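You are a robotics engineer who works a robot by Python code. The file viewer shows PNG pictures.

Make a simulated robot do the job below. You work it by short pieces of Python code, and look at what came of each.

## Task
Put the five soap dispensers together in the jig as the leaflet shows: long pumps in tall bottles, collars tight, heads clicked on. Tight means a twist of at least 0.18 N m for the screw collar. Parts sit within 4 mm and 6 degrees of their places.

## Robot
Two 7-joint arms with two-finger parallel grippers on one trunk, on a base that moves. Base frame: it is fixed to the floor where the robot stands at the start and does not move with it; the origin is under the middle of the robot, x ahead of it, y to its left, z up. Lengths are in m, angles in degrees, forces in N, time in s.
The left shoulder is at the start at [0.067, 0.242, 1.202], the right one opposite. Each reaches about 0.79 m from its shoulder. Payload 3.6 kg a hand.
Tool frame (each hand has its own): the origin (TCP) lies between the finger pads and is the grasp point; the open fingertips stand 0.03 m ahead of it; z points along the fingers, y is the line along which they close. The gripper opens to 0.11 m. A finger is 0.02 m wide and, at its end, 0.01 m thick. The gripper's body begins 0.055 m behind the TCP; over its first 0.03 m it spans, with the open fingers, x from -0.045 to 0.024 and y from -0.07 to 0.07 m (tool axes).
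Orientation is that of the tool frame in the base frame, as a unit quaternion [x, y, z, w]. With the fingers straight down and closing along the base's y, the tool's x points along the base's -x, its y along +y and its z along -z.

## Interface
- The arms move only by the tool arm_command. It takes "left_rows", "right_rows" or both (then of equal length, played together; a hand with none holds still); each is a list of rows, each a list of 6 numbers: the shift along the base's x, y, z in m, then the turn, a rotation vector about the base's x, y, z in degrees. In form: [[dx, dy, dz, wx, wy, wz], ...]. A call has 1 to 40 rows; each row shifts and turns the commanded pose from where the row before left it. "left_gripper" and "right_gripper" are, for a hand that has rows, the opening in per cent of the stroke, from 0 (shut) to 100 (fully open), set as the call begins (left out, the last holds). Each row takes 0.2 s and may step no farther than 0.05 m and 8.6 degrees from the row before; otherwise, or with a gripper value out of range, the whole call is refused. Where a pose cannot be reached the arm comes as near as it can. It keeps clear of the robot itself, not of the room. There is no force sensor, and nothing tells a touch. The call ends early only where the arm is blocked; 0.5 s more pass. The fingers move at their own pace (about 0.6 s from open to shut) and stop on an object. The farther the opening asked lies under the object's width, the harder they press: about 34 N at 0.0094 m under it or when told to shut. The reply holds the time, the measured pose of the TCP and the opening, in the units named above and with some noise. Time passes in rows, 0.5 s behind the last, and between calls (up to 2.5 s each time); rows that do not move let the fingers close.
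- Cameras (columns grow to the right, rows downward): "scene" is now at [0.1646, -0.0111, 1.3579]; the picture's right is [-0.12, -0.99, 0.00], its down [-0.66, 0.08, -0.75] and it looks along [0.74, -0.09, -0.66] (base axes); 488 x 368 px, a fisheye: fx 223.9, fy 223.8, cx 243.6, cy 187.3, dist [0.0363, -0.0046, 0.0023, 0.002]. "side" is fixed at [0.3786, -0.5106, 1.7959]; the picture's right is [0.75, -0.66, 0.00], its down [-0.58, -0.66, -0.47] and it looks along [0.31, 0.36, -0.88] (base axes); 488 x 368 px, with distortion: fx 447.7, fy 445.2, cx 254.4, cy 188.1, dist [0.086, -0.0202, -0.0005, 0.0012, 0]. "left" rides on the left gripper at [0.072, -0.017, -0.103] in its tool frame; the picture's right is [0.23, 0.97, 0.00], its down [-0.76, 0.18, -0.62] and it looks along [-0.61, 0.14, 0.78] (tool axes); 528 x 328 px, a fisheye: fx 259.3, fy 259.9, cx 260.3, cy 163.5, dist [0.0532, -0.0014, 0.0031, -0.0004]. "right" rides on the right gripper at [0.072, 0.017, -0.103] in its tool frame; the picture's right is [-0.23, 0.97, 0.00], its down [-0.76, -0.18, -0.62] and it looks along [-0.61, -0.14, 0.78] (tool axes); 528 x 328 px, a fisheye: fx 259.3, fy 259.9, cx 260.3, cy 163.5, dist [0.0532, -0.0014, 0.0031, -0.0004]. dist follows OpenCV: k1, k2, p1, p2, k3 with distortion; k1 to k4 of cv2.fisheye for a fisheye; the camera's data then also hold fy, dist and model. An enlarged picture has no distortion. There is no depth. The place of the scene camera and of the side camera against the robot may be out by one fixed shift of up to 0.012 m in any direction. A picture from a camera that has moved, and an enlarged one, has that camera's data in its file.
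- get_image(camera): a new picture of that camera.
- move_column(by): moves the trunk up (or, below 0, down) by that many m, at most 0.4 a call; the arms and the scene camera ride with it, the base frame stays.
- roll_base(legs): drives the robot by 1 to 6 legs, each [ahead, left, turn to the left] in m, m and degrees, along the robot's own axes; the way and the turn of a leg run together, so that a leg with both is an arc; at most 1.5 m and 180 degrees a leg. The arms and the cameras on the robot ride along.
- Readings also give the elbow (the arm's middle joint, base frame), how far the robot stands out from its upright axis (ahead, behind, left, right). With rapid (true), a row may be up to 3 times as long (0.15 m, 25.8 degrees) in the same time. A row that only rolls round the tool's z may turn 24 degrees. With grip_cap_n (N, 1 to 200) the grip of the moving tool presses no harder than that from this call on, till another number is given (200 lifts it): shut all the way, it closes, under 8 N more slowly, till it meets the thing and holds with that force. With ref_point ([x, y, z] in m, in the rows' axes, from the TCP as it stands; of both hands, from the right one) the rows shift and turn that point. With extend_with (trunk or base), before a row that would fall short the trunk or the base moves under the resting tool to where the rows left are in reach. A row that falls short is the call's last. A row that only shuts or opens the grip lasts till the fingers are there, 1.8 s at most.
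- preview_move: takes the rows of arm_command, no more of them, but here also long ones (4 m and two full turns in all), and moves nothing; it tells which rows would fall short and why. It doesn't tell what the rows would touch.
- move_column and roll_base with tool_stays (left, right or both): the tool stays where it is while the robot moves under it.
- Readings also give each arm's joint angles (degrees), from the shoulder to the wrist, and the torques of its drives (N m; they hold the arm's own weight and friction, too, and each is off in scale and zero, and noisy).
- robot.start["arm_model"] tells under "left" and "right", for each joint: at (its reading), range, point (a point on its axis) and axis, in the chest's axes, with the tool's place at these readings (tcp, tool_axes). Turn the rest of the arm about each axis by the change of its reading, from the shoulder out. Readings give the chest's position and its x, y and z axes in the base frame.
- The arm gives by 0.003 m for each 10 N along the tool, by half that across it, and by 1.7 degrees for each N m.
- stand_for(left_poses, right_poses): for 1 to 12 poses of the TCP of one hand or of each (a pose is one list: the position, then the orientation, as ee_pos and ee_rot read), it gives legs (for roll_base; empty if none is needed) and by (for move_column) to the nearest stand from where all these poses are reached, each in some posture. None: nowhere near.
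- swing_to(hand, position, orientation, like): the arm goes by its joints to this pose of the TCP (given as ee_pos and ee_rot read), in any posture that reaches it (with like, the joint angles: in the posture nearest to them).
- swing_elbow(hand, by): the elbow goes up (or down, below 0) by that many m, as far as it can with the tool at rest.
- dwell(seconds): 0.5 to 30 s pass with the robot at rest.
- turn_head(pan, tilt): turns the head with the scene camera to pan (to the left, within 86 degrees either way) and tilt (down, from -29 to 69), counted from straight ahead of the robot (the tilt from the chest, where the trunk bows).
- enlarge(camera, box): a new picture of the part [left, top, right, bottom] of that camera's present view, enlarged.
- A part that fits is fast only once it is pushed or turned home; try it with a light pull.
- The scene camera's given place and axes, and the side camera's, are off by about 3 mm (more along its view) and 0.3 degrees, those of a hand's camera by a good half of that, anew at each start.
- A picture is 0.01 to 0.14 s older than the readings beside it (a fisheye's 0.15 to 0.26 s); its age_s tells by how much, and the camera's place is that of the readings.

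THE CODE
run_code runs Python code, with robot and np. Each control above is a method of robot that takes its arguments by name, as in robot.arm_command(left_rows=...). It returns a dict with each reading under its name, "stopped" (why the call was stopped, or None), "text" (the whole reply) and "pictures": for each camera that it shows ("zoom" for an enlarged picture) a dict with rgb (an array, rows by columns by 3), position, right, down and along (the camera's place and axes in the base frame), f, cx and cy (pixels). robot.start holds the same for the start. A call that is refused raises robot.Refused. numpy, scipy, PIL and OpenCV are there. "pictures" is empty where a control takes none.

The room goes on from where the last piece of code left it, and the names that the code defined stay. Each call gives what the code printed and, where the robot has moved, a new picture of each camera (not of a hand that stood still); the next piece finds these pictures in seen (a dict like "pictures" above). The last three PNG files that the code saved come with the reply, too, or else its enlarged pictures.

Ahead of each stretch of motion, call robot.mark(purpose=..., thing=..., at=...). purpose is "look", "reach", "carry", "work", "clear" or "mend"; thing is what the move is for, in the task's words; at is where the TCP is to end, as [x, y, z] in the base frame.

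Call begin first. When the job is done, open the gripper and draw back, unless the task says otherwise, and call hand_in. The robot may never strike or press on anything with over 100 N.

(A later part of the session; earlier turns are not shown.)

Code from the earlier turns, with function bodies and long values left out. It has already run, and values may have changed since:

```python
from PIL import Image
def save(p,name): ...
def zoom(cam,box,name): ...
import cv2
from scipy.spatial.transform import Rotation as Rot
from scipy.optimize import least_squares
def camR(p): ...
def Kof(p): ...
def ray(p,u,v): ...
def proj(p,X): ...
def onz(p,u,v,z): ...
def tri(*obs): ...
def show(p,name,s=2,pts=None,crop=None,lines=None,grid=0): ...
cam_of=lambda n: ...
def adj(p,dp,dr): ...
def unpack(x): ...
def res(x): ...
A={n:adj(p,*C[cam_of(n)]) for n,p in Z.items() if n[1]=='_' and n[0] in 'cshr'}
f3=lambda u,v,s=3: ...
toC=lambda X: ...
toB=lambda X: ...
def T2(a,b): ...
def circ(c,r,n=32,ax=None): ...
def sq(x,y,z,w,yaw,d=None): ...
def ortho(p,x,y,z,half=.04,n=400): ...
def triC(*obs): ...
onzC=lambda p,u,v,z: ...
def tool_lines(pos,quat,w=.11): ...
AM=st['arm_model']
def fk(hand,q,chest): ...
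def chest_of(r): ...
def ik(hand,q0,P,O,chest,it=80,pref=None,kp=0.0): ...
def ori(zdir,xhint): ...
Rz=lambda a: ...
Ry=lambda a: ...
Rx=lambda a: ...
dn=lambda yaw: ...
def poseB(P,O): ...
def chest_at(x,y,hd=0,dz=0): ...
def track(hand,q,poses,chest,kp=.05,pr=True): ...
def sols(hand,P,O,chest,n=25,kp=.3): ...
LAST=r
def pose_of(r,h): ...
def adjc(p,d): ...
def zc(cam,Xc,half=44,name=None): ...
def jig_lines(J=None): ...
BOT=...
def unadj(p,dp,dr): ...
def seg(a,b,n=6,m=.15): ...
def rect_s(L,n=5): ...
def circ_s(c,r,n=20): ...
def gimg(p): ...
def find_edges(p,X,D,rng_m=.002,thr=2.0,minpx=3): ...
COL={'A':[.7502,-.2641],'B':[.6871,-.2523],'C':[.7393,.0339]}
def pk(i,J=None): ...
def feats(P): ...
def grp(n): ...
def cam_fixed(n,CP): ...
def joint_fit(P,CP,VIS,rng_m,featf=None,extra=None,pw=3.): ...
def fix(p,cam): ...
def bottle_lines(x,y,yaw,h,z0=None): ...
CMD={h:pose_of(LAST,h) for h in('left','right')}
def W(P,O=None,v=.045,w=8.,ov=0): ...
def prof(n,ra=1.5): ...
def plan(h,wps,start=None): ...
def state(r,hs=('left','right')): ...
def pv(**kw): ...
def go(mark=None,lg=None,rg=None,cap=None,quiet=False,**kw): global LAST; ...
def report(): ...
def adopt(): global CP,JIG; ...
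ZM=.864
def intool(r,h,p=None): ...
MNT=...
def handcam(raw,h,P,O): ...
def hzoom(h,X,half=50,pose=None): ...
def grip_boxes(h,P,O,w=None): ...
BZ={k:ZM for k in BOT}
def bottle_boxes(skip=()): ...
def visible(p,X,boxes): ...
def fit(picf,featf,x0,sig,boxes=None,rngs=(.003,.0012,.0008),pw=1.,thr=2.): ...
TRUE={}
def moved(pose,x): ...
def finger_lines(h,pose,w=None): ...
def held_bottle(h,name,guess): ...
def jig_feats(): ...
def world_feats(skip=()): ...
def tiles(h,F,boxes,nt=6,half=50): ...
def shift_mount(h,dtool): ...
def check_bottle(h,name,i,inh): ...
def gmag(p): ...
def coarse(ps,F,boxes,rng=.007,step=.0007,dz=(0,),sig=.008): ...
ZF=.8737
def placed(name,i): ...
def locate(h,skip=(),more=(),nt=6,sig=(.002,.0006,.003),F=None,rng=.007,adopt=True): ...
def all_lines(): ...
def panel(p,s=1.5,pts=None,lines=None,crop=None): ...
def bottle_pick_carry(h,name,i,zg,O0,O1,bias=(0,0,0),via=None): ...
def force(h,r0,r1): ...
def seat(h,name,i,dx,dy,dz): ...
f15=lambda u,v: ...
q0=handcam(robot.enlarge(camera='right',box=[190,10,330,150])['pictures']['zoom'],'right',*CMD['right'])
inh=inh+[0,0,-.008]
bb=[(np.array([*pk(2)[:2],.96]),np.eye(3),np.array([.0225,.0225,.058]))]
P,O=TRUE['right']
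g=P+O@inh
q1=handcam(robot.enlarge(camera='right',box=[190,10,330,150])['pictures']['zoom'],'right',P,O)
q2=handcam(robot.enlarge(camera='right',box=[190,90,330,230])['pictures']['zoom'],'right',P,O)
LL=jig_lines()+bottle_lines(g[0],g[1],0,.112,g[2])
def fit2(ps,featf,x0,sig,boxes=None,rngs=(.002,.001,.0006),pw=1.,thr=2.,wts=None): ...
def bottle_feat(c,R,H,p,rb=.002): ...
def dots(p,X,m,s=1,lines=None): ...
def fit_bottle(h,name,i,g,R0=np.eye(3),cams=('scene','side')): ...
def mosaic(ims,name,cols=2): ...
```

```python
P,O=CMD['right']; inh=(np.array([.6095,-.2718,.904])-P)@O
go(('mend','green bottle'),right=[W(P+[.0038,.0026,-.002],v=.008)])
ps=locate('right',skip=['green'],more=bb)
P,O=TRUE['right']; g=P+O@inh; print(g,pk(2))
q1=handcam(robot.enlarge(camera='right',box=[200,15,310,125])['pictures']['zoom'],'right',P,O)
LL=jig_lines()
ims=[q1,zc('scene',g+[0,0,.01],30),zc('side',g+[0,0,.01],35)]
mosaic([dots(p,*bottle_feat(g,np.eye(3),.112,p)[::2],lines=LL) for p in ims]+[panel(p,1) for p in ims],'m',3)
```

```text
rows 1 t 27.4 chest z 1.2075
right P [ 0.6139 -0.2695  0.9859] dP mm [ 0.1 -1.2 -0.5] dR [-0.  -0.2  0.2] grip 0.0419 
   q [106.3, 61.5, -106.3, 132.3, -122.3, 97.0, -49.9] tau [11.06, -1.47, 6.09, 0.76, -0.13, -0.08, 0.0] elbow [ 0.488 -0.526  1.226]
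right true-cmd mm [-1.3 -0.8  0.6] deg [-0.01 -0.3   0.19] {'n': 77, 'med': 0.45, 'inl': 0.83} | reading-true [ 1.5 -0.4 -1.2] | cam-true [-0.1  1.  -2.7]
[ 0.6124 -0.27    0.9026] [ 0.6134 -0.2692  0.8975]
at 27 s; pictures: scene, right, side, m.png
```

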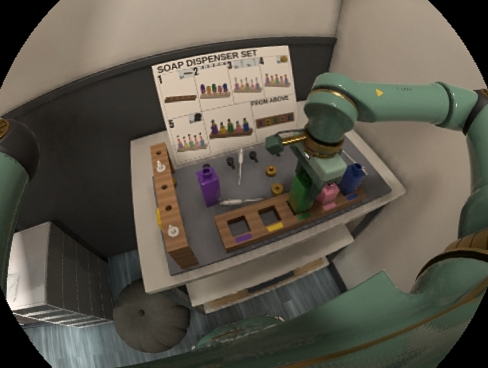

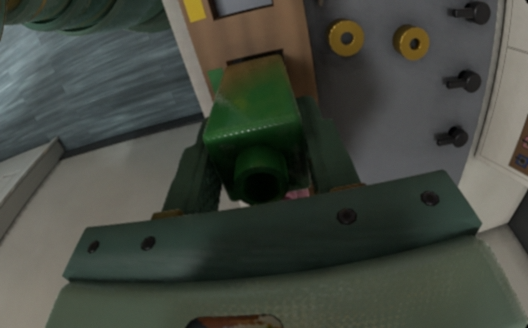

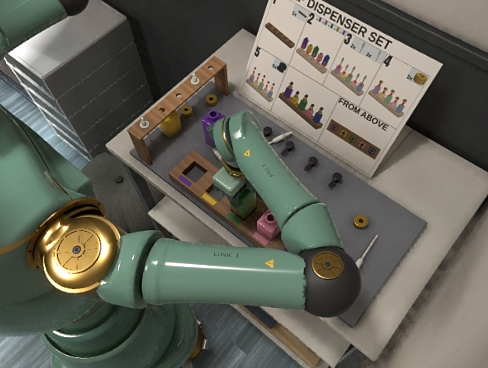

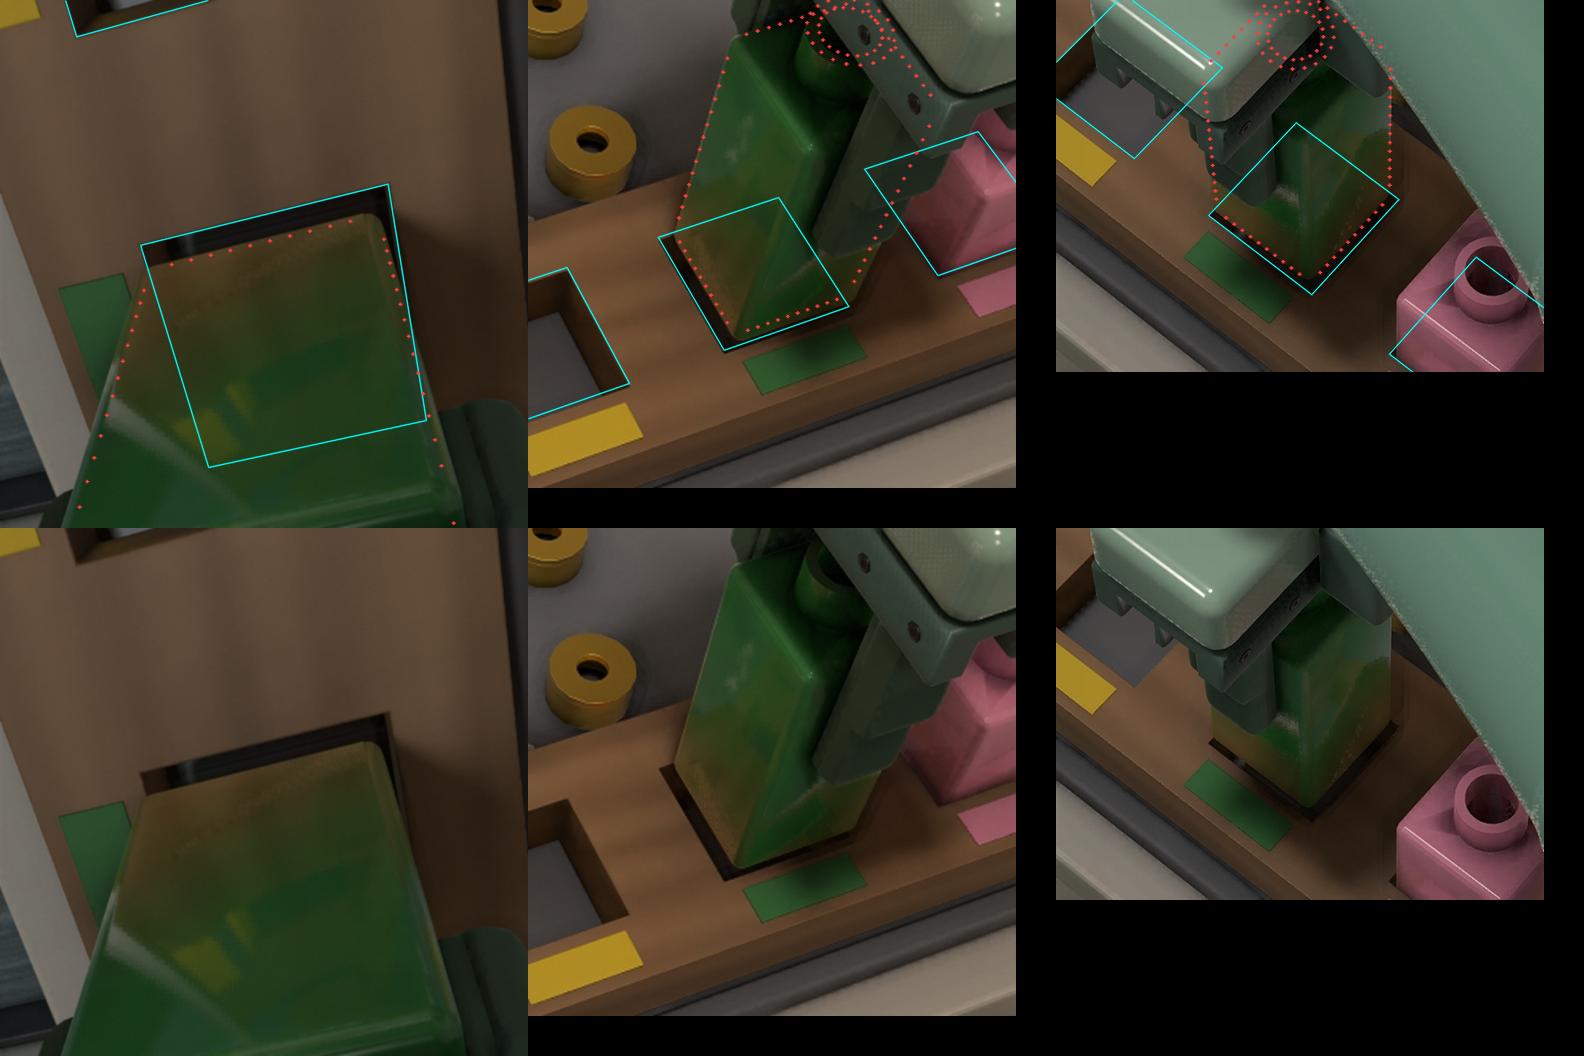

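```python
def seat(h,name,i,dx,dy,dz,enter=.010,purpose='carry'):
    P,O=CMD[h]; r0=LAST
    go((purpose,name+' bottle'),quiet=True,**{h:[W(P+[dx,dy,-enter],v=.006)]})
    F=force(h,r0,LAST); print('enter: moved',pose_of(LAST,h)[0]-pose_of(r0,h)[0],'F',F)
    if F[2]>7: print('CAUGHT'); return False
    go(**{h:[W(P+[dx,dy,dz],v=.012)]})
    print('moved',pose_of(LAST,h)[0]-pose_of(r0,h)[0],'F',force(h,r0,LAST))
    a=zc('scene',pk(i)+[0,0,.04],45)
    mosaic([panel(a,1,lines=bottle_lines(*pk(i)[:2],0,BOT[name][3],ZF))],'m',1)
    return True
seat('right','green',2,.0009,.0013,-.029,purpose='mend')
```

```text
enter: moved [-0.0011  0.0002 -0.0088] F [ 0.  -2.9 -0.1]
rows 2 t 29.0 chest z 1.2067
right P [ 0.6131 -0.2687  0.9564] dP mm [-0.2 -1.  -1.7] dR [-0.4 -0.2  0.2] grip 0.0418 
   q [102.2, 60.5, -107.8, 131.3, -125.8, 93.8, -47.6] tau [11.8, -2.14, 6.22, 1.82, 0.18, -0.44, -0.07] elbow [ 0.492 -0.522  1.21 ]
moved [-0.0008  0.0007 -0.0295] F [ 0.5 -3.7 -1.1]
at 29 s; pictures: scene, right, side, m.png
```

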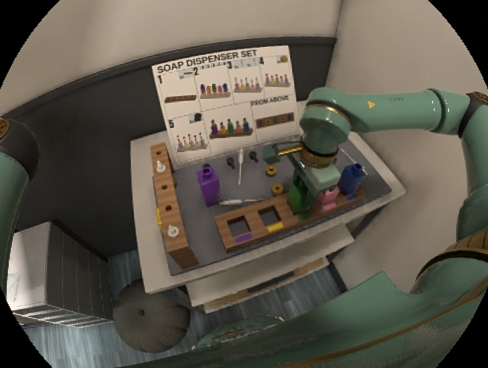

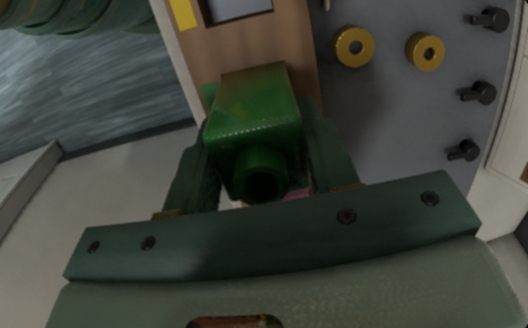

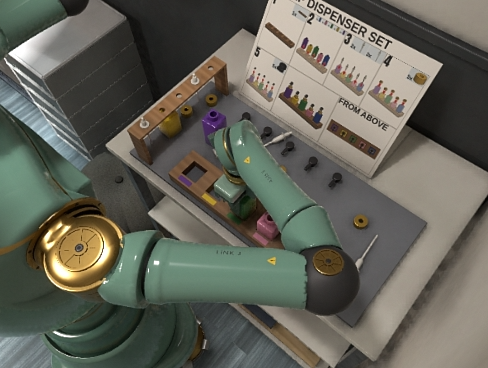

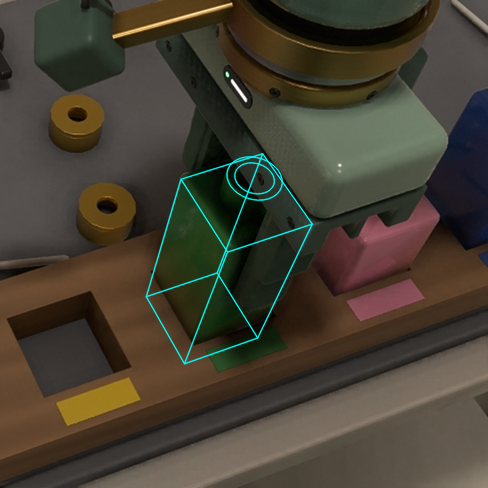

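```python
PD=dict(rs=.003,ru=.005,rf=.011,rl=.007,rt=.0025,s0=-.026,s1=-.017,sf=-.002,s2=.024,s3=.033,L=.101)
def pump_feat(c,a,p,D=None,L=None):
    """c: centre of the flange's underside, a: unit axis toward the tube's end"""
    D=D or PD; L=L or D['L']; o=toC(p['position']); a=a/np.linalg.norm(a); n=np.cross(a,c-o); n/=np.linalg.norm(n); w=np.cross(a,n)
    if w@(o-c)<0: w=-w
    Xs=[];Ds=[];ms=[]
    def sil(sa,sb,ra,rb,k):
        t=np.linspace(.15,.85,k)[:,None]
        for sg in(1,-1):
            A_=c+a*sa+sg*n*ra; B_=c+a*sb+sg*n*rb; Xs.append(A_+(B_-A_)*t); Ds.append(np.tile((B_-A_)/np.linalg.norm(B_-A_),(k,1))); ms.append(np.ones(k,bool))
    sil(D['s0']+.001,D['s1']-.001,D['rs'],D['rs'],3); sil(D['s1'],D['sf']-.002,D['ru'],D['ru'],5); sil(.003,D['s2'],D['rl'],D['rl'],7); sil(D['s2'],D['s3'],D['rl'],D['rt'],4); sil(D['s3'],L,D['rt'],D['rt'],16)
    up=(o-c)@a<0   # camera on the stem's side
    th=np.linspace(-1.3,1.3,9)[:,None]
    for s,r,side in [(D['sf'],D['rf'],-1 if up else 1),(0,D['rf'],1 if up else -1),(D['sf'] if up else 0,D['rf'],1)]:
        Xs.append(c+a*s+r*(side*w*np.cos(th)+n*np.sin(th))); Ds.append(-side*w*np.sin(th)+n*np.cos(th)); ms.append((np.abs(np.sin(th[:,0]))*r>.0075)|(side==1))
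    th=np.linspace(-.5,.5,3)[:,None]
    for s,r,side in [(D['s0'],D['rs']*.7,-1 if up else 1),(L,D['rt']*.7,1 if up else -1)]:
        Xs.append(c+a*s+r*(side*w*np.cos(th)+n*np.sin(th))); Ds.append(-side*w*np.sin(th)+n*np.cos(th)); ms.append(np.ones(3,bool))
    return np.concatenate(Xs),np.concatenate(Ds),np.concatenate(ms)
def axis(az,el): az,el=np.radians([az,el]); return np.array([np.cos(az)*np.cos(el),np.sin(az)*np.cos(el),np.sin(el)])
def lying(tip,end):
    d=np.array(end)-np.array(tip); az=np.degrees(np.arctan2(d[1],d[0])); a=axis(az,-4.9)
    return np.r_[np.array(end)[:2]-a[:2]*.101,ZM+.011,az,-4.9]
p2t=onzC(A['side_p2'],*f15(222,667-558),.8772); p2e=onzC(A['side_p2'],*f15(489,968-558),.8665); print(p2t,p2e)
PU={'P1':lying([.8603,-.2172,0],[.7425,-.1686,0]),'P2':lying(p2t,p2e),'P3':lying([.6384,-.5382,0],[.7642,-.5303,0])}
dk=['rs','ru','rf','rl','rt','s0','s2','s3','L']
ims=[]
for k,ns in [('P1',['side_p1','S_p1','R_green']),('P2',['side_p2','S_j1','R_j1']),('P3',['side_p3','side_blue'])]:
    ps=[A[n] for n in ns]
    ff=lambda x,p:pump_feat(x[:3],axis(x[3],x[4]),p,{**PD,**dict(zip(dk,x[5:]))})
    x,info=fit2(ps,ff,np.r_[PU[k],[PD[j] for j in dk]],[.002,.002,.0005,2,.3]+[.0004]*5+[.0015]*4,rngs=(.002,.001,.0006))
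    PU[k]=x[:5]; print(k,x[:5],dict(zip(dk,np.round(x[5:],4).tolist())),info)
    ims+=[dots(p,*ff(x,p)[::2]) for p in ps]
mosaic(ims,'m',3)
```

```text
[ 0.6963 -0.1007  0.8772] [ 0.6733 -0.2253  0.8665]
P1 [  0.837   -0.2076   0.8749 157.2277  -4.7148] {'rs': 0.0028, 'ru': 0.0051, 'rf': 0.0105, 'rl': 0.0063, 'rt': 0.0019, 's0': -0.0246, 's2': 0.0236, 's3': 0.0324, 'L': 0.1022} [(96, 0.16), (95, 0.31), (69, 0.24)]
P2 [   0.6918   -0.1264    0.8741 -100.2854   -4.8717] {'rs': 0.0027, 'ru': 0.0049, 'rf': 0.0104, 'rl': 0.0061, 'rt': 0.0019, 's0': -0.0269, 's2': 0.0221, 's3': 0.0307, 'L': 0.1004} [(96, 0.19), (90, 0.2), (93, 0.28)]
P3 [ 0.6624 -0.5363  0.875   3.4036 -4.6936] {'rs': 0.0029, 'ru': 0.0051, 'rf': 0.0107, 'rl': 0.0063, 'rt': 0.002, 's0': -0.0249, 's2': 0.0243, 's3': 0.0325, 'L': 0.1028} [(96, 0.08), (96, 0.12)]
at 29 s; pictures: m.png
```

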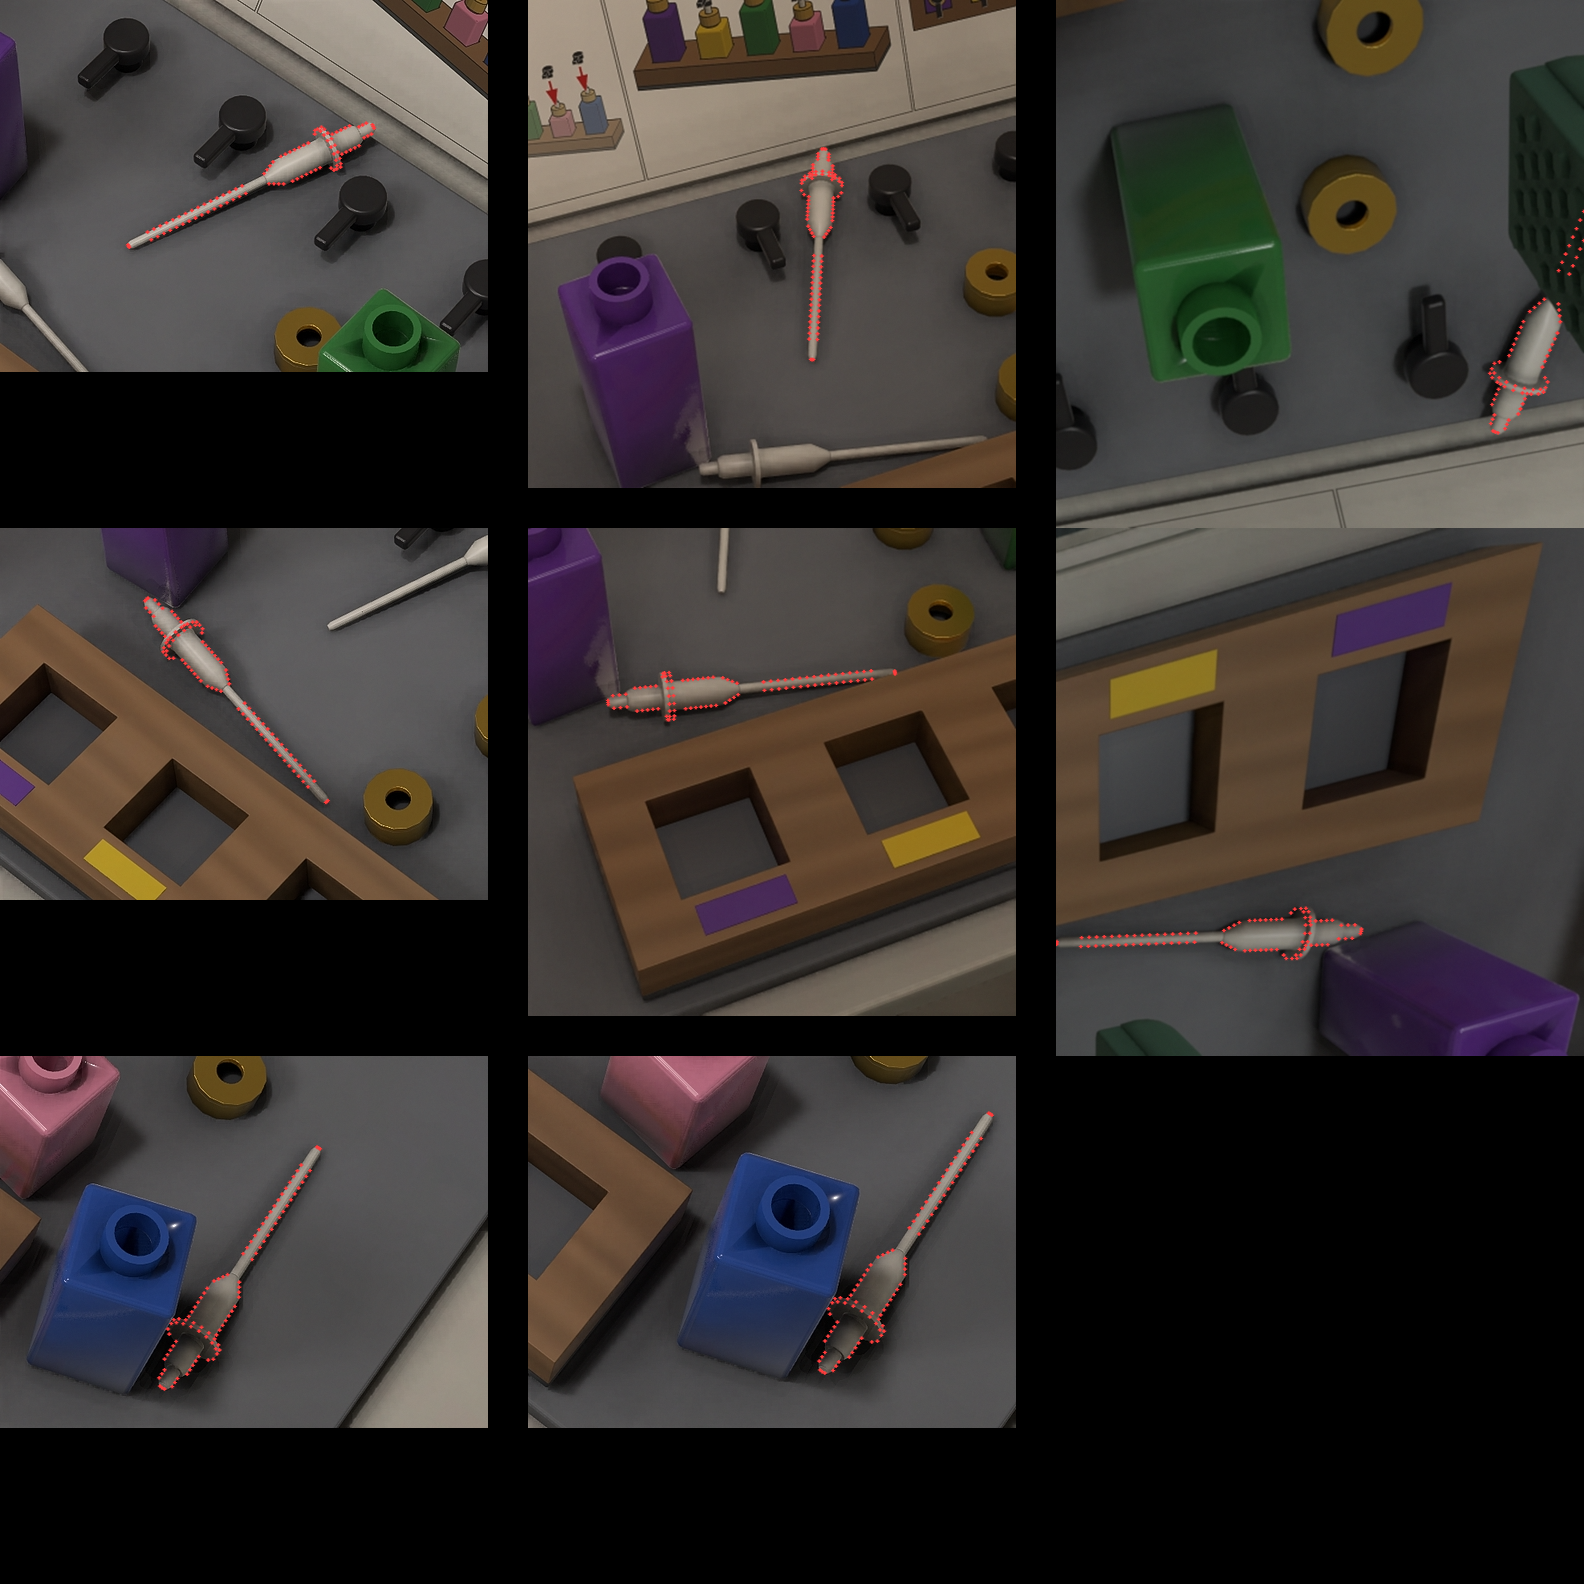

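```python
PD.update(rs=.0028,ru=.005,rf=.0105,rl=.00625,rt=.002,s0=-.0255,s2=.023,s3=.032,L=.102)
PU['P2'][:2]+=-axis(*PU['P2'][3:])[:2]*.0014
CH=chest_of(LAST)
def pump_grasp(k,phi,camtube,roll=0,gap=.0015,below=.005):
    """phi: angle between tool z and the pump's axis; returns TCP pose and the pump (c,a) in tool axes"""
    c=PU[k][:3]; a=axis(*PU[k][3:]); n=np.cross([0,0,1.],a); n/=np.linalg.norm(n); d=np.cross(n,a); d*=-np.sign(d[2])
    d=Rot.from_rotvec(a*np.radians(roll)).as_matrix()@d
    ph=np.radians(phi); z=a*np.cos(ph)+d*np.sin(ph); xt=a*np.sin(ph)-d*np.cos(ph)
    O=ori(z,xt if camtube else -xt)
    corner=c+a*(-.002-gap)+d*(below-.02*np.cos(ph))     # tip corner on the flange's side
    tip=corner-xt*.01
    P=tip-z*.03
    return P,O,(c-P)@O,a@O
def upright(O,ct,at,az,neck):
    a=O@at; R=Rot.align_vectors([[0,0,-1.]],[a])[0].as_matrix(); O1=R@O; z=O1[:,2]
    O1=Rz(az-np.degrees(np.arctan2(z[1],z[0])))@O1
    return np.array(neck)-O1@ct,O1
def margin(h,q): rg=np.array(AM[h]['range']); return np.minimum(q-rg[:,0],rg[:,1]-q).min()
def trk(h,q,poses,kp=.05):
    out=[]; worst=999; emax=0; j6=999
    for P,O in poses:
        p0,o0,_,_=fk(h,q,CH); rv=Rot.from_matrix(O@o0.T).as_rotvec(); n=int(max(np.linalg.norm(P-p0)/.03,np.linalg.norm(rv)/.14,1))+1
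        for i in range(1,n+1):
            q,e=ik(h,q,p0+(P-p0)*i/n,Rot.from_rotvec(rv*i/n).as_matrix()@o0,CH,it=6,kp=kp); emax=max(emax,e); worst=min(worst,margin(h,q)); j6=min(j6,abs(q[5]))
        out.append(np.round(q).astype(int).tolist())
    return out,round(worst),round(emax,3),round(j6),round(np.degrees(np.linalg.norm(rv)))
q0=np.array(LAST['right_joint angles'])
NT=ZF+.112
for phi in(45,):
    P,O,ct,at=pump_grasp('P3',phi,True,below=.008); print(P,O[:,2])
    o=trk('right',q0,[(np.array([.63,-.45,1.06]),dn(-130)),(P-O[:,2]*.07,O),(P,O),(P+[0,0,.1],O)]); print(o)
    for az in(180,135,90,60,30,-135,-90):
        P1_,O1=upright(O,ct,at,az,[*pk(4)[:2],NT])
        print('  az',az,trk('right',np.array(o[0][-1],float),[(P1_+[0,0,.112],O1),(P1_,O1)]))
P,O,ct,at=pump_grasp('P1',82,False); print('P1',P,O[:,2])
o=trk('right',q0,[(P-O[:,2]*.1,O),(P,O),(P+[0,0,.1],O)]); print(o)
for i,az in[(2,60),(2,45),(2,30),(2,-40),(4,60),(4,45),(4,20),(0,45),(0,60)]:
    P1_,O1=upright(O,ct,at,az,[*pk(i)[:2],NT])
    print('  pk',i,'az',az,trk('right',np.array(o[0][-1],float),[(P1_+[0,0,.112],O1),(P1_,O1)]))
```

```text
[ 0.6325 -0.538   0.8978] [ 0.6457  0.0384 -0.7626]
([[113, 85, -98, 116, -125, 119, -59], [102, 119, -115, 123, -117, 39, -6], [101, 105, -125, 114, -126, 26, 14], [92, 111, -99, 121, -113, 44, -1]], 13, np.float64(0.0), 26, 0)
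  az 180 ([[137, 50, -141, 85, -120, 162, -51], [116, 54, -128, 85, -114, 142, -31]], 2, np.float64(0.0), 58, 0)
  az 135 ([[113, 72, -100, 83, -118, 163, -6], [96, 72, -97, 83, -103, 135, 8]], 1, np.float64(0.0), 56, 0)
  az 90 ([[88, 92, -70, 99, -81, 113, 64], [78, 93, -81, 99, -73, 94, 59]], 23, np.float64(0.0), 52, 0)
  az 60 ([[93, 107, -75, 116, -73, 84, 102], [87, 106, -92, 116, -67, 63, 94]], 22, np.float64(0.0), 49, 0)
  az 30 ([[98, 116, -77, 134, -88, 66, 147], [91, 116, -98, 134, -93, 41, 149]], 9, np.float64(0.0), 41, 0)
  az -135 ([[141, 45, -138, 105, -133, 155, -70], [122, 48, -134, 105, -129, 137, -49]], 5, np.float64(0.0), 56, 0)
  az -90 ([[146, 53, -133, 131, -149, 147, -86], [128, 50, -138, 131, -150, 130, -63]], 0, np.float64(0.009), 52, 0)
P1 [ 0.8512 -0.2135  0.9024] [-0.0528  0.0222 -0.9984]
([[100, 23, -98, 59, -114, 105, 24], [90, 21, -99, 56, -115, 94, 29], [101, 23, -100, 61, -112, 104, 26]], 16, np.float64(0.0), 94, 0)
  pk 2 az 60 ([[108, 109, -113, 137, -26, 36, -98], [111, 100, -141, 127, -2, 36, -141]], 5, np.float64(0.0), 20, 0)
  pk 2 az 45 ([[68, 113, -85, 144, -128, -17, 31], [67, 98, -108, 137, -111, -31, 1]], 0, np.float64(0.043), 1, 4)
  pk 2 az 30 ([[109, 124, -120, 144, -158, 11, 42], [130, 131, -147, 144, -148, 6, 8]], 0, np.float64(0.145), 6, 16)
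  pk 2 az -40 ([[142, -7, -137, 144, -154, 140, 134], [118, -21, -147, 141, -157, 138, 151]], 0, np.float64(0.051), 99, 9)
  pk 4 az 60 ([[105, 112, -106, 109, -31, 73, -115], [101, 104, -126, 101, -19, 72, -142]], 19, np.float64(0.0), 39, 0)
  pk 4 az 45 ([[119, 124, -113, 121, -40, 55, -94], [124, 122, -137, 113, -33, 54, -118]], 10, np.float64(0.0), 28, 0)
  pk 4 az 20 ([[81, 129, -98, 141, -127, -17, 33], [91, 118, -128, 131, -112, -29, 8]], 0, np.float64(0.02), 5, 0)
  pk 0 az 45 ([[60, 83, -78, 144, -164, 49, 83], [15, 73, -62, 144, -164, 68, 79]], 0, np.float64(0.413), 49, 61)
  pk 0 az 60 ([[48, 80, -58, 144, -164, 13, 51], [14, 68, -44, 140, -152, 5, 18]], 0, np.float64(0.074), 5, 8)
at 29 s; pictures: none, as the robot has not moved
```

```python
for phi,ctb in[(65,True),(88,False)]:
  for roll in (8,):
    P,O,ct,at=pump_grasp('P2',phi,ctb,roll=roll); print('P2 right',phi,P,O[:,2])
    o=trk('right',q0,[(np.array([.69,-.2,1.08]),dn(-180 if ctb else -100)),(P-O[:,2]*.1,O),(P,O),(P+[0,0,.1],O)]); print(o)
    for i,az in[(2,75),(2,60),(2,50)]:
        P1_,O1=upright(O,ct,at,az,[*pk(i)[:2],NT])
        print('  pk',i,'az',az,trk('right',np.array(o[0][-1],float),[(P1_+[0,0,.112],O1),(P1_,O1)]))
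P,O,ct,at=pump_grasp('P3',45,True,below=.008)
o=trk('right',q0,[(np.array([.63,-.45,1.06]),dn(-130)),(P-O[:,2]*.07,O),(P,O),(P+[0,0,.1],O)])
for i,az in[(2,90),(2,70),(0,110),(0,90)]:
    P1_,O1=upright(O,ct,at,az,[*pk(i)[:2],NT])
    print('P3  pk',i,'az',az,trk('right',np.array(o[0][-1],float),[(P1_+[0,0,.112],O1),(P1_,O1)]))
print('LEFT')
OY=Rz(-3)@Rx(-35)@dn(90)
for q in sols('left',[.676,.12,1.05],OY,CH,n=30):
    print('  yellow/purple',trk('left',q,[(np.array([.676,.03,.93]),OY),(np.array([.676,.1,1.07]),OY),(np.array([.613,-.19,1.05]),Rx(-35)@dn(90)),(np.array([.613,-.19,.94]),Rx(-35)@dn(90)),(np.array([.725,-.085,1.03]),dn(95)),(np.array([.613,-.119,.968]),dn(90))]))
P,O,ct,at=pump_grasp('P2',88,False,roll=8)
for q in sols('left',P+[0,0,.1],O,CH,n=20):
  for az in(-35,):
    P1_,O1=upright(O,ct,at,az,[*pk(0)[:2],NT]); print('  P2 left',az,trk('left',q,[(P,O),(P+[0,0,.1],O),(P1_+[0,0,.112],O1),(P1_,O1)]))
```

```text
P2 right 65 [ 0.6925 -0.1018  0.9023] [ 0.0625 -0.3619 -0.9301]
([[110, 43, -93, 112, -116, 112, 32], [105, 7, -105, 95, -129, 119, 149], [95, 11, -111, 95, -135, 110, 153], [108, 13, -106, 100, -127, 117, 148]], 14, np.float64(0.0), 96, 0)
  pk 2 az 75 ([[78, 99, -73, 128, -45, 57, 93], [69, 94, -86, 124, -39, 46, 74]], 11, np.float64(0.0), 46, 0)
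  pk 2 az 60 ([[81, 107, -77, 139, -49, 39, 113], [78, 100, -99, 134, -36, 25, 86]], 3, np.float64(0.0), 25, 0)
  pk 2 az 50 ([[80, 111, -77, 144, -61, 27, 134], [81, 103, -105, 141, -47, 10, 106]], 0, np.float64(0.024), 10, 2)
P2 right 88 [ 0.6908 -0.1122  0.9003] [ 0.1457  0.0236 -0.9891]
([[114, 43, -98, 112, -112, 107, -46], [103, 31, -100, 117, -126, 95, -21], [93, 28, -107, 110, -133, 85, -18], [105, 29, -102, 114, -123, 93, -22]], 15, np.float64(0.0), 85, 0)
  pk 2 az 75 ([[75, 98, -87, 124, -11, 58, -127], [65, 88, -97, 114, -7, 61, -151]], 11, np.float64(0.0), 42, 0)
  pk 2 az 60 ([[98, 107, -110, 135, -5, 37, -122], [95, 94, -132, 124, 14, 45, -163]], 4, np.float64(0.0), 25, 0)
  pk 2 az 50 ([[120, 116, -128, 143, -24, 23, -98], [131, 117, -147, 132, -13, 29, -133]], 0, np.float64(0.085), 13, 0)
P3  pk 2 az 90 ([[91, 85, -71, 122, -73, 87, 100], [78, 85, -81, 122, -75, 70, 94]], 19, np.float64(0.0), 52, 0)
P3  pk 2 az 70 ([[95, 93, -74, 133, -77, 71, 126], [82, 93, -87, 133, -81, 51, 122]], 10, np.float64(0.0), 50, 0)
P3  pk 0 az 110 ([[87, 53, -66, 119, -82, 89, 109], [75, 55, -73, 119, -89, 78, 103]], 14, np.float64(0.0), 54, 0)
P3  pk 0 az 90 ([[89, 61, -68, 131, -87, 73, 137], [76, 62, -77, 131, -97, 60, 134]], 12, np.float64(0.0), 53, 0)
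LEFT
    [ 108   57 -102  118  133  -65  157] elbow [0.52 0.46 1.23] margin 14
    [  48   33  -23  118  134 -133 -163] elbow [0.52 0.38 1.02] margin 9
    [-47 131  46 118 147 -47 138] elbow [0.52 0.44 1.32] margin 15
    [ 83  56 -72 118 -99  82 -58] elbow [0.52 0.46 1.16] margin 26
    [-43 134  40 118 -51  44 -71] elbow [0.52 0.43 1.33] margin 12
  yellow/purple ([[72, 41, -81, 111, -113, 67, -47], [87, 53, -73, 118, -98, 83, -54], [92, 3, -85, 103, -120, 72, -9], [83, 4, -95, 99, -127, 60, -7], [110, -1, -103, 77, -104, 96, -38], [104, -5, -104, 95, -111, 89, -17]], 18, np.float64(0.0), 60, 5)
  yellow/purple ([[-66, 147, 45, 111, 128, -22, 143], [-47, 134, 49, 118, 148, -48, 142], [-38, 147, 46, 121, 132, 2, 171], [-55, 147, 39, 121, 164, 22, 113], [-47, 147, 47, 98, 142, -54, 172], [-31, 147, 30, 124, 126, -7, 172]], 0, np.float64(0.311), 2, 33)
  yellow/purple ([[94, 39, -109, 111, 109, -46, 163], [112, 54, -104, 118, 135, -64, 160], [135, -9, -125, 103, 143, -17, 170], [125, -18, -137, 99, 143, -1, 160], [130, -12, -133, 77, 160, -69, 172], [138, -23, -136, 95, 159, -45, 172]], 0, np.float64(0.014), 1, 2)
  yellow/purple ([[-64, 147, 43, 111, -59, 21, -51], [-45, 135, 47, 118, -55, 47, -64], [-66, 147, 76, 115, -107, 46, 11], [-66, 147, 65, 116, -127, 37, 28], [-66, 147, 74, 93, -101, 89, -26], [-66, 147, 73, 112, -109, 81, -3]], 0, np.float64(0.271), 21, 33)
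  yellow/purple ([[31, 10, -23, 111, 104, -134, -172], [53, 31, -26, 118, 135, -133, -158], [64, -6, -59, 103, 95, -112, -144], [54, -1, -67, 99, 80, -94, -159], [89, -1, -76, 77, 124, -127, -143], [83, -3, -85, 95, 117, -120, -132]], 0, np.float64(0.014), 94, 5)
    [  96   -3  -92   86  116 -109   24] elbow [0.63 0.17 1.2 ] margin 19
    [ 104   -4 -100   86 -121   98  140] elbow [0.63 0.17 1.23] margin 19
  P2 left -35 ([[93, -6, -106, 81, -128, 89, 144], [104, -4, -100, 86, -121, 98, 140], [169, -23, -125, 144, -164, 112, 159], [134, -23, -144, 137, -164, 142, 162]], 0, np.float64(0.352), 89, 37)
  P2 left -35 ([[84, -4, -96, 81, 100, -102, 19], [96, -3, -91, 86, 115, -110, 24], [122, -10, -123, 140, 55, -135, 5], [96, -9, -135, 128, 36, -140, 0]], 4, np.float64(0.0), 102, 0)
at 29 s; pictures: none, as the robot has not moved
```

```python
def boxpts(lo,hi,step=.006):
    g=[np.linspace(a,b,max(2,int((b-a)/step)+2)) for a,b in zip(lo,hi)]; G=np.stack(np.meshgrid(*g,indexing='ij'),-1).reshape(-1,3)
    return G[((G==lo)|(G==hi)).any(1)]
def grip_pts(h,w):
    D={}; w=w/2
    D['tip']=np.concatenate([boxpts(np.array([-.01,w,.003]),np.array([.01,w+.0105,.03]),.004)*[1,s,1] for s in(1,-1)])
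    D['finger']=np.concatenate([boxpts(np.array([-.012,w,-.058]),np.array([.012,w+.017,.003]))*[1,s,1] for s in(1,-1)])
    D['rail']=boxpts(np.array([-.024,-.058,-.075]),np.array([.024,.058,-.056]))
    D['house']=boxpts(np.array([-.028,-.063,-.105]),np.array([.028,.063,-.075]))
    D['bump']=boxpts(np.array([-.047,-.025,-.105]),np.array([-.024,.025,-.058]))
    D['wrist']=np.concatenate([circ([0,0,z],.043 if z>-.15 else .055,24) for z in np.arange(-.24,-.1,.01)])
    Rm=MNT[h][1]; D['cam']=MNT[h][0]+(boxpts(np.array([-.02,-.02,-.038]),np.array([.02,.02,.002])))@Rm
    return D
def aabb(lo,hi): lo,hi=np.array(lo,float),np.array(hi,float); return ((lo+hi)/2,np.eye(3),(hi-lo)/2)
HEADS={i:np.array([.8225,-.0995-.0695*i]) for i in range(5)}
RACKP={'R1':np.array([.602,.0125]),'R2':np.array([.767,.0125])}
TOPS={}
def obstacles():
    B={'mat':aabb([.544,-.665,.80],[1.08,.135,ZM]),'jig':aabb([.571,-.465,.86],[.655,-.074,.8975]),'racktop':aabb([.567,-.009,.971],[.857,.033,.9775]),'leg1':aabb([.567,-.009,.86],[.579,.033,.977]),'leg2':aabb([.845,-.009,.86],[.857,.033,.977]),'wall':aabb([-1,-1,0],[2,-.69,2])}
    th=np.arctan2(.155,.257); B['leaflet']=(np.array([.879+.0775+.005,-.233,.862+.1285-.003]),Ry(np.degrees(th)),np.array([.006,.206,.152]))
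    for k,b in BOT.items():
        hb=b[3]-.016; B[k]=(np.array([b[0],b[1],BZ[k]+hb/2]),Rz(b[2]),np.array([.0205,.0205,hb/2])); B[k+'_neck']=(np.array([b[0],b[1],BZ[k]+hb+.008]),Rz(0),np.array([.011,.011,.008]))
        if k in TOPS: r,hh=TOPS[k]; B[k+'_top']=(np.array([b[0],b[1],BZ[k]+b[3]+hh/2]),Rz(0),np.array([r,r,hh/2]))
    for k,c in COL.items(): B['col'+k]=aabb([c[0]-.014,c[1]-.014,ZM],[c[0]+.014,c[1]+.014,.881])
    for k,c in HEADS.items(): B['head%d'%k]=aabb([c[0]-.009,c[1]-.009,ZM],[c[0]+.009,c[1]+.009,.883]); B['spout%d'%k]=aabb([c[0]-.028,c[1]-.0035,.873],[c[0],c[1]+.0035,.882])
    for k,c in RACKP.items(): B[k]=aabb([c[0]-.005,c[1]-.005,.9],[c[0]+.005,c[1]+.005,1.004])
    return B
def clear(h,poses,w,skip=(),held=None,n=4):
    D=grip_pts(h,w/1000); B={k:v for k,v in obstacles().items() if k not in skip}
    if held is not None: D['held']=held
    ps=[]
    for a,b in zip(poses[:-1],poses[1:]):
        rv=Rot.from_matrix(b[1]@a[1].T).as_rotvec(); ps+=[(a[0]+(b[0]-a[0])*t,Rot.from_rotvec(rv*t).as_matrix()@a[1]) for t in(0,.33,.67)]
    ps.append(poses[-1]); best={}
    for part,X in D.items():
        XX=np.stack([P+X@O.T for P,O in ps])
        for k,(c,R,hf) in B.items():
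            q=np.abs((XX-c)@R)-hf; d=(np.linalg.norm(np.maximum(q,0),axis=2)+np.minimum(q.max(2),0)).min(1)
            best[(part,k)]=(d.min(),int(d.argmin())//3)
    o=sorted(best.items(),key=lambda kv:kv[1][0])[:n]
    print('clear:',', '.join('%s-%s %.0f mm @%d'%(k[0],k[1],v[0]*1000,v[1]) for k,v in o)); return o[0][1][0]
placed('green',2)
G3=pump_grasp('P3',48,True,gap=.001,below=.009)
P,O=G3[:2]; Pc=CMD['right'][0]
wp=[W([Pc[0],Pc[1],1.045]),W([.60,-.49,1.045],Rx(0)@Ry(-12)@dn(-150),ov=1),W(P-O[:,2]*.06,O,ov=2)]
clear('right',plan('right',wp)[1],58,n=6); clear('right',[(P-O[:,2]*.06,O),(P,O)],24); pv(right=wp+[W(P,O)])
OY=Rz(-3)@Rx(-35)@dn(90); b=BOT['yellow']; PY=np.array([b[0],b[1]+.008,.929])
clear('left',[(PY-OY[:,2]*.07,OY),(PY,OY)],62,n=6)
```

```text
clear: finger-green 8 mm @0, tip-green 8 mm @0, tip-green_neck 18 mm @1, finger-green_neck 18 mm @0, tip-blue_neck 26 mm @12, rail-green_neck 28 mm @0
clear: tip-mat 3 mm @1, finger-mat 24 mm @1, rail-jig 35 mm @1, house-blue 37 mm @1
every row is in reach
clear: tip-yellow 10 mm @0, finger-yellow 10 mm @1, finger-racktop 13 mm @1, tip-racktop 15 mm @0, rail-racktop 17 mm @1, finger-yellow_neck 19 mm @1
at 29 s; pictures: scene, side
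```

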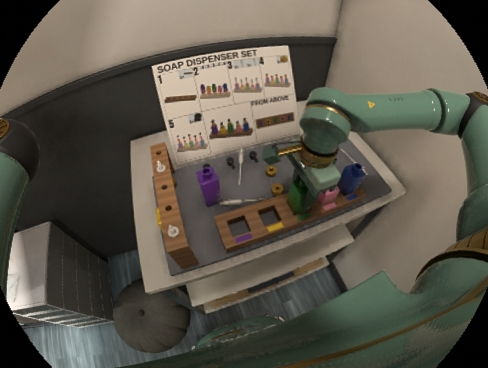

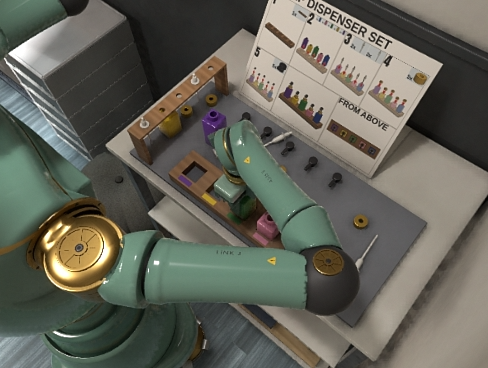

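```python
go(('clear','green bottle'),rg=58,right=[],quiet=True)
go(('reach','long pump'),right=wp)
tgt=np.array([.68,.17,1.09]); ql,e=ik('left',[83,56,-72,118,-99,82,-58],tgt,OY,CH,kp=.1); print(ql,e)
robot.mark(purpose='reach',thing='yellow bottle',at=[float(v) for v in toB(tgt)])
pb=[float(v) for v in poseB(tgt,OY)]
r=robot.swing_to(hand='left',position=pb[:3],orientation=pb[3:],like=[float(v) for v in ql]); LAST=r
CMD['left']=(tgt,OY); print(r['t']); state(r)
```

```text
rows 19 t 33.7 chest z 1.2071
right P [ 0.5965 -0.5403  0.9458] dP mm [-0.9 -0.1  0.7] dR [-0.2  0.2  0.1] grip 0.0578 
   q [128.6, 123.0, -128.3, 121.3, -126.4, 60.7, -16.4] tau [1.7, -7.06, 6.73, 3.03, -0.1, -0.47, -0.01] elbow [ 0.193 -0.538  1.116]
[ 87.4963  62.8214 -69.9992 115.1071 -93.0044  89.6967 -67.9069] 8.597609548243162e-05
38.4
left P [0.6806 0.1697 1.0895] dP mm [ 0.6 -0.3 -0.5] dR [-0.2 -0.1 -0. ] grip 0.1098 
   q [85.3, 62.5, -67.1, 115.2, -94.2, 91.0, -68.0] tau [12.97, 0.58, 6.72, -0.19, 0.32, -0.15, -0.1] elbow [0.493 0.481 1.181]
right P [ 0.5966 -0.5405  0.9461] dP mm [-0.8 -0.4  1. ] dR [-0.4  0.1  0.2] grip 0.0578 
   q [128.4, 123.0, -127.7, 121.5, -126.2, 61.2, -16.6] tau [1.73, -7.07, 6.81, 2.48, -0.07, -0.45, -0.04] elbow [ 0.191 -0.538  1.111]
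at 38 s; pictures: scene, right, left, side
```

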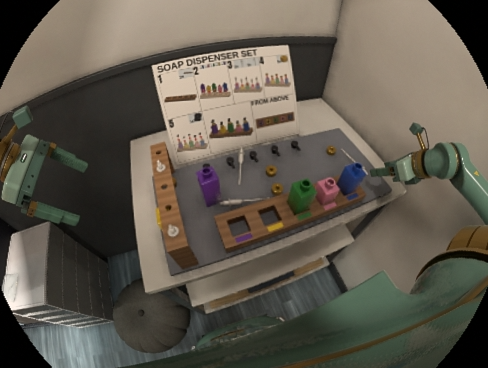

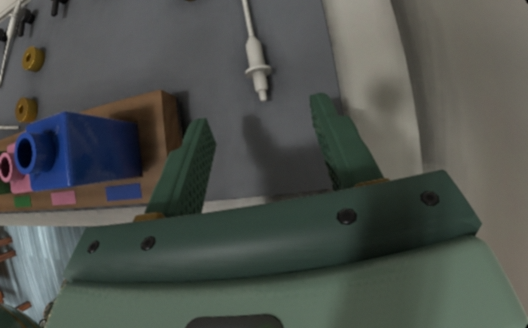

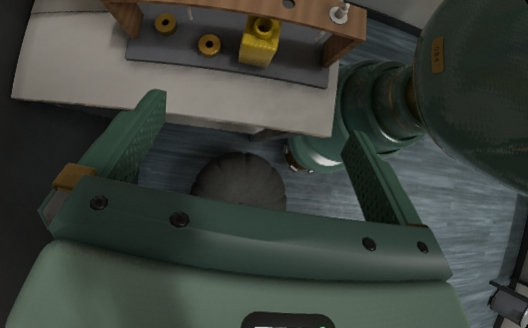

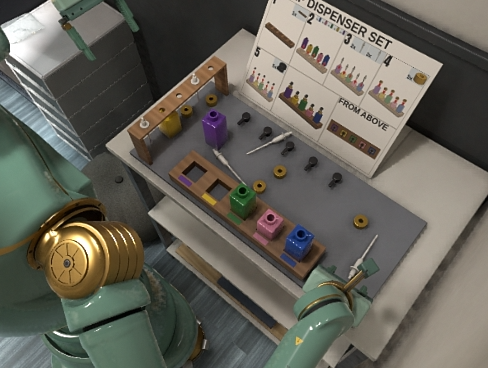

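```python
def fit_neck(name,extra=()):
    b=BOT[name]; c=np.array([b[0],b[1],BZ[name]+b[3]]); ps=[zc('side',c,30),zc('scene',c,28)]+list(extra)
    def ff(x,p):
        a=circ_s(c+x,.008,24); b_=circ_s(c+x,.011,24); return np.r_[a[0],b_[0]],np.r_[a[1],b_[1]],np.ones(48,bool)
    x,info=fit2(ps,ff,np.zeros(3),[.002,.002,.002],rngs=(.0015,.001,.0005))
    print(name,c+x,np.round(x*1000,1),info); return c+x,[dots(p,*ff(x,p)[::2]) for p in ps]
ims=[]; NECK={}
for k in('green','pink','blue'):
    NECK[k],im=fit_neck(k); ims+=im
CD=dict(ro=.0142,rh=.0055,H=.0165)
def collar_feat(c,R,p,D=None):
    """c: centre of the top face"""
    D=D or CD; o=(toC(p['position'])-c)@R; u=o[:2]/np.linalg.norm(o[:2])
    a=circ_s([0,0,0],D['ro'],32); h=circ_s([0,0,0],D['rh'],16); b=circ_s([0,0,-D['H']+.0004],D['ro'],32)
    far=lambda X:(X[:,:2]@u)/np.linalg.norm(X[:,:2],axis=1)
    return c+np.r_[a[0],h[0],b[0]]@R.T,np.r_[a[1],h[1],b[1]]@R.T,np.r_[far(a[0])<.1,far(h[0])>0,far(b[0])>.3]
for k in 'ABE':
    c=np.array([*COL[k],.8805]); ps=[zc('side',c,25),zc('scene',c,20)]+([A['R_green']] if k!='E' else [A['H_cE']])
    ff=lambda x,p:collar_feat(c+x[:3],np.eye(3),p,dict(ro=x[3],rh=x[4],H=x[5]))
    x,info=fit2(ps,ff,[0,0,0,.0142,.0055,.0165],[.002,.002,.002,.001,.001,.002],rngs=(.0015,.001,.0005)); print(k,c+x[:3],x[3:],info)
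    if k=='A': ims+=[dots(p,*ff(x,p)[::2]) for p in ps]
mosaic(ims,'m',3)
```

```text
green [ 0.6118 -0.2699  0.9862] [-1.5 -0.7  0.5] [(48, 0.27), (30, 1.31)]
pink [ 0.6127 -0.3444  0.9552] [-0.7 -0.3 -2.5] [(48, 0.46), (48, 1.81)]
blue [ 0.6123 -0.4198  0.9853] [-1.2 -0.6 -0.4] [(48, 0.37), (32, 1.13)]
A [ 0.7518 -0.2646  0.8787] [0.0149 0.0052 0.0155] [(38, 0.35), (34, 2.35), (37, 0.42)]
B [ 0.6891 -0.2529  0.8788] [0.0149 0.0053 0.0159] [(36, 0.37), (38, 1.95), (26, 0.24)]
E [ 0.7636 -0.4846  0.8809] [0.0147 0.0054 0.0161] [(38, 0.28), (19, 1.86), (38, 0.54)]
at 38 s; pictures: m.png
```

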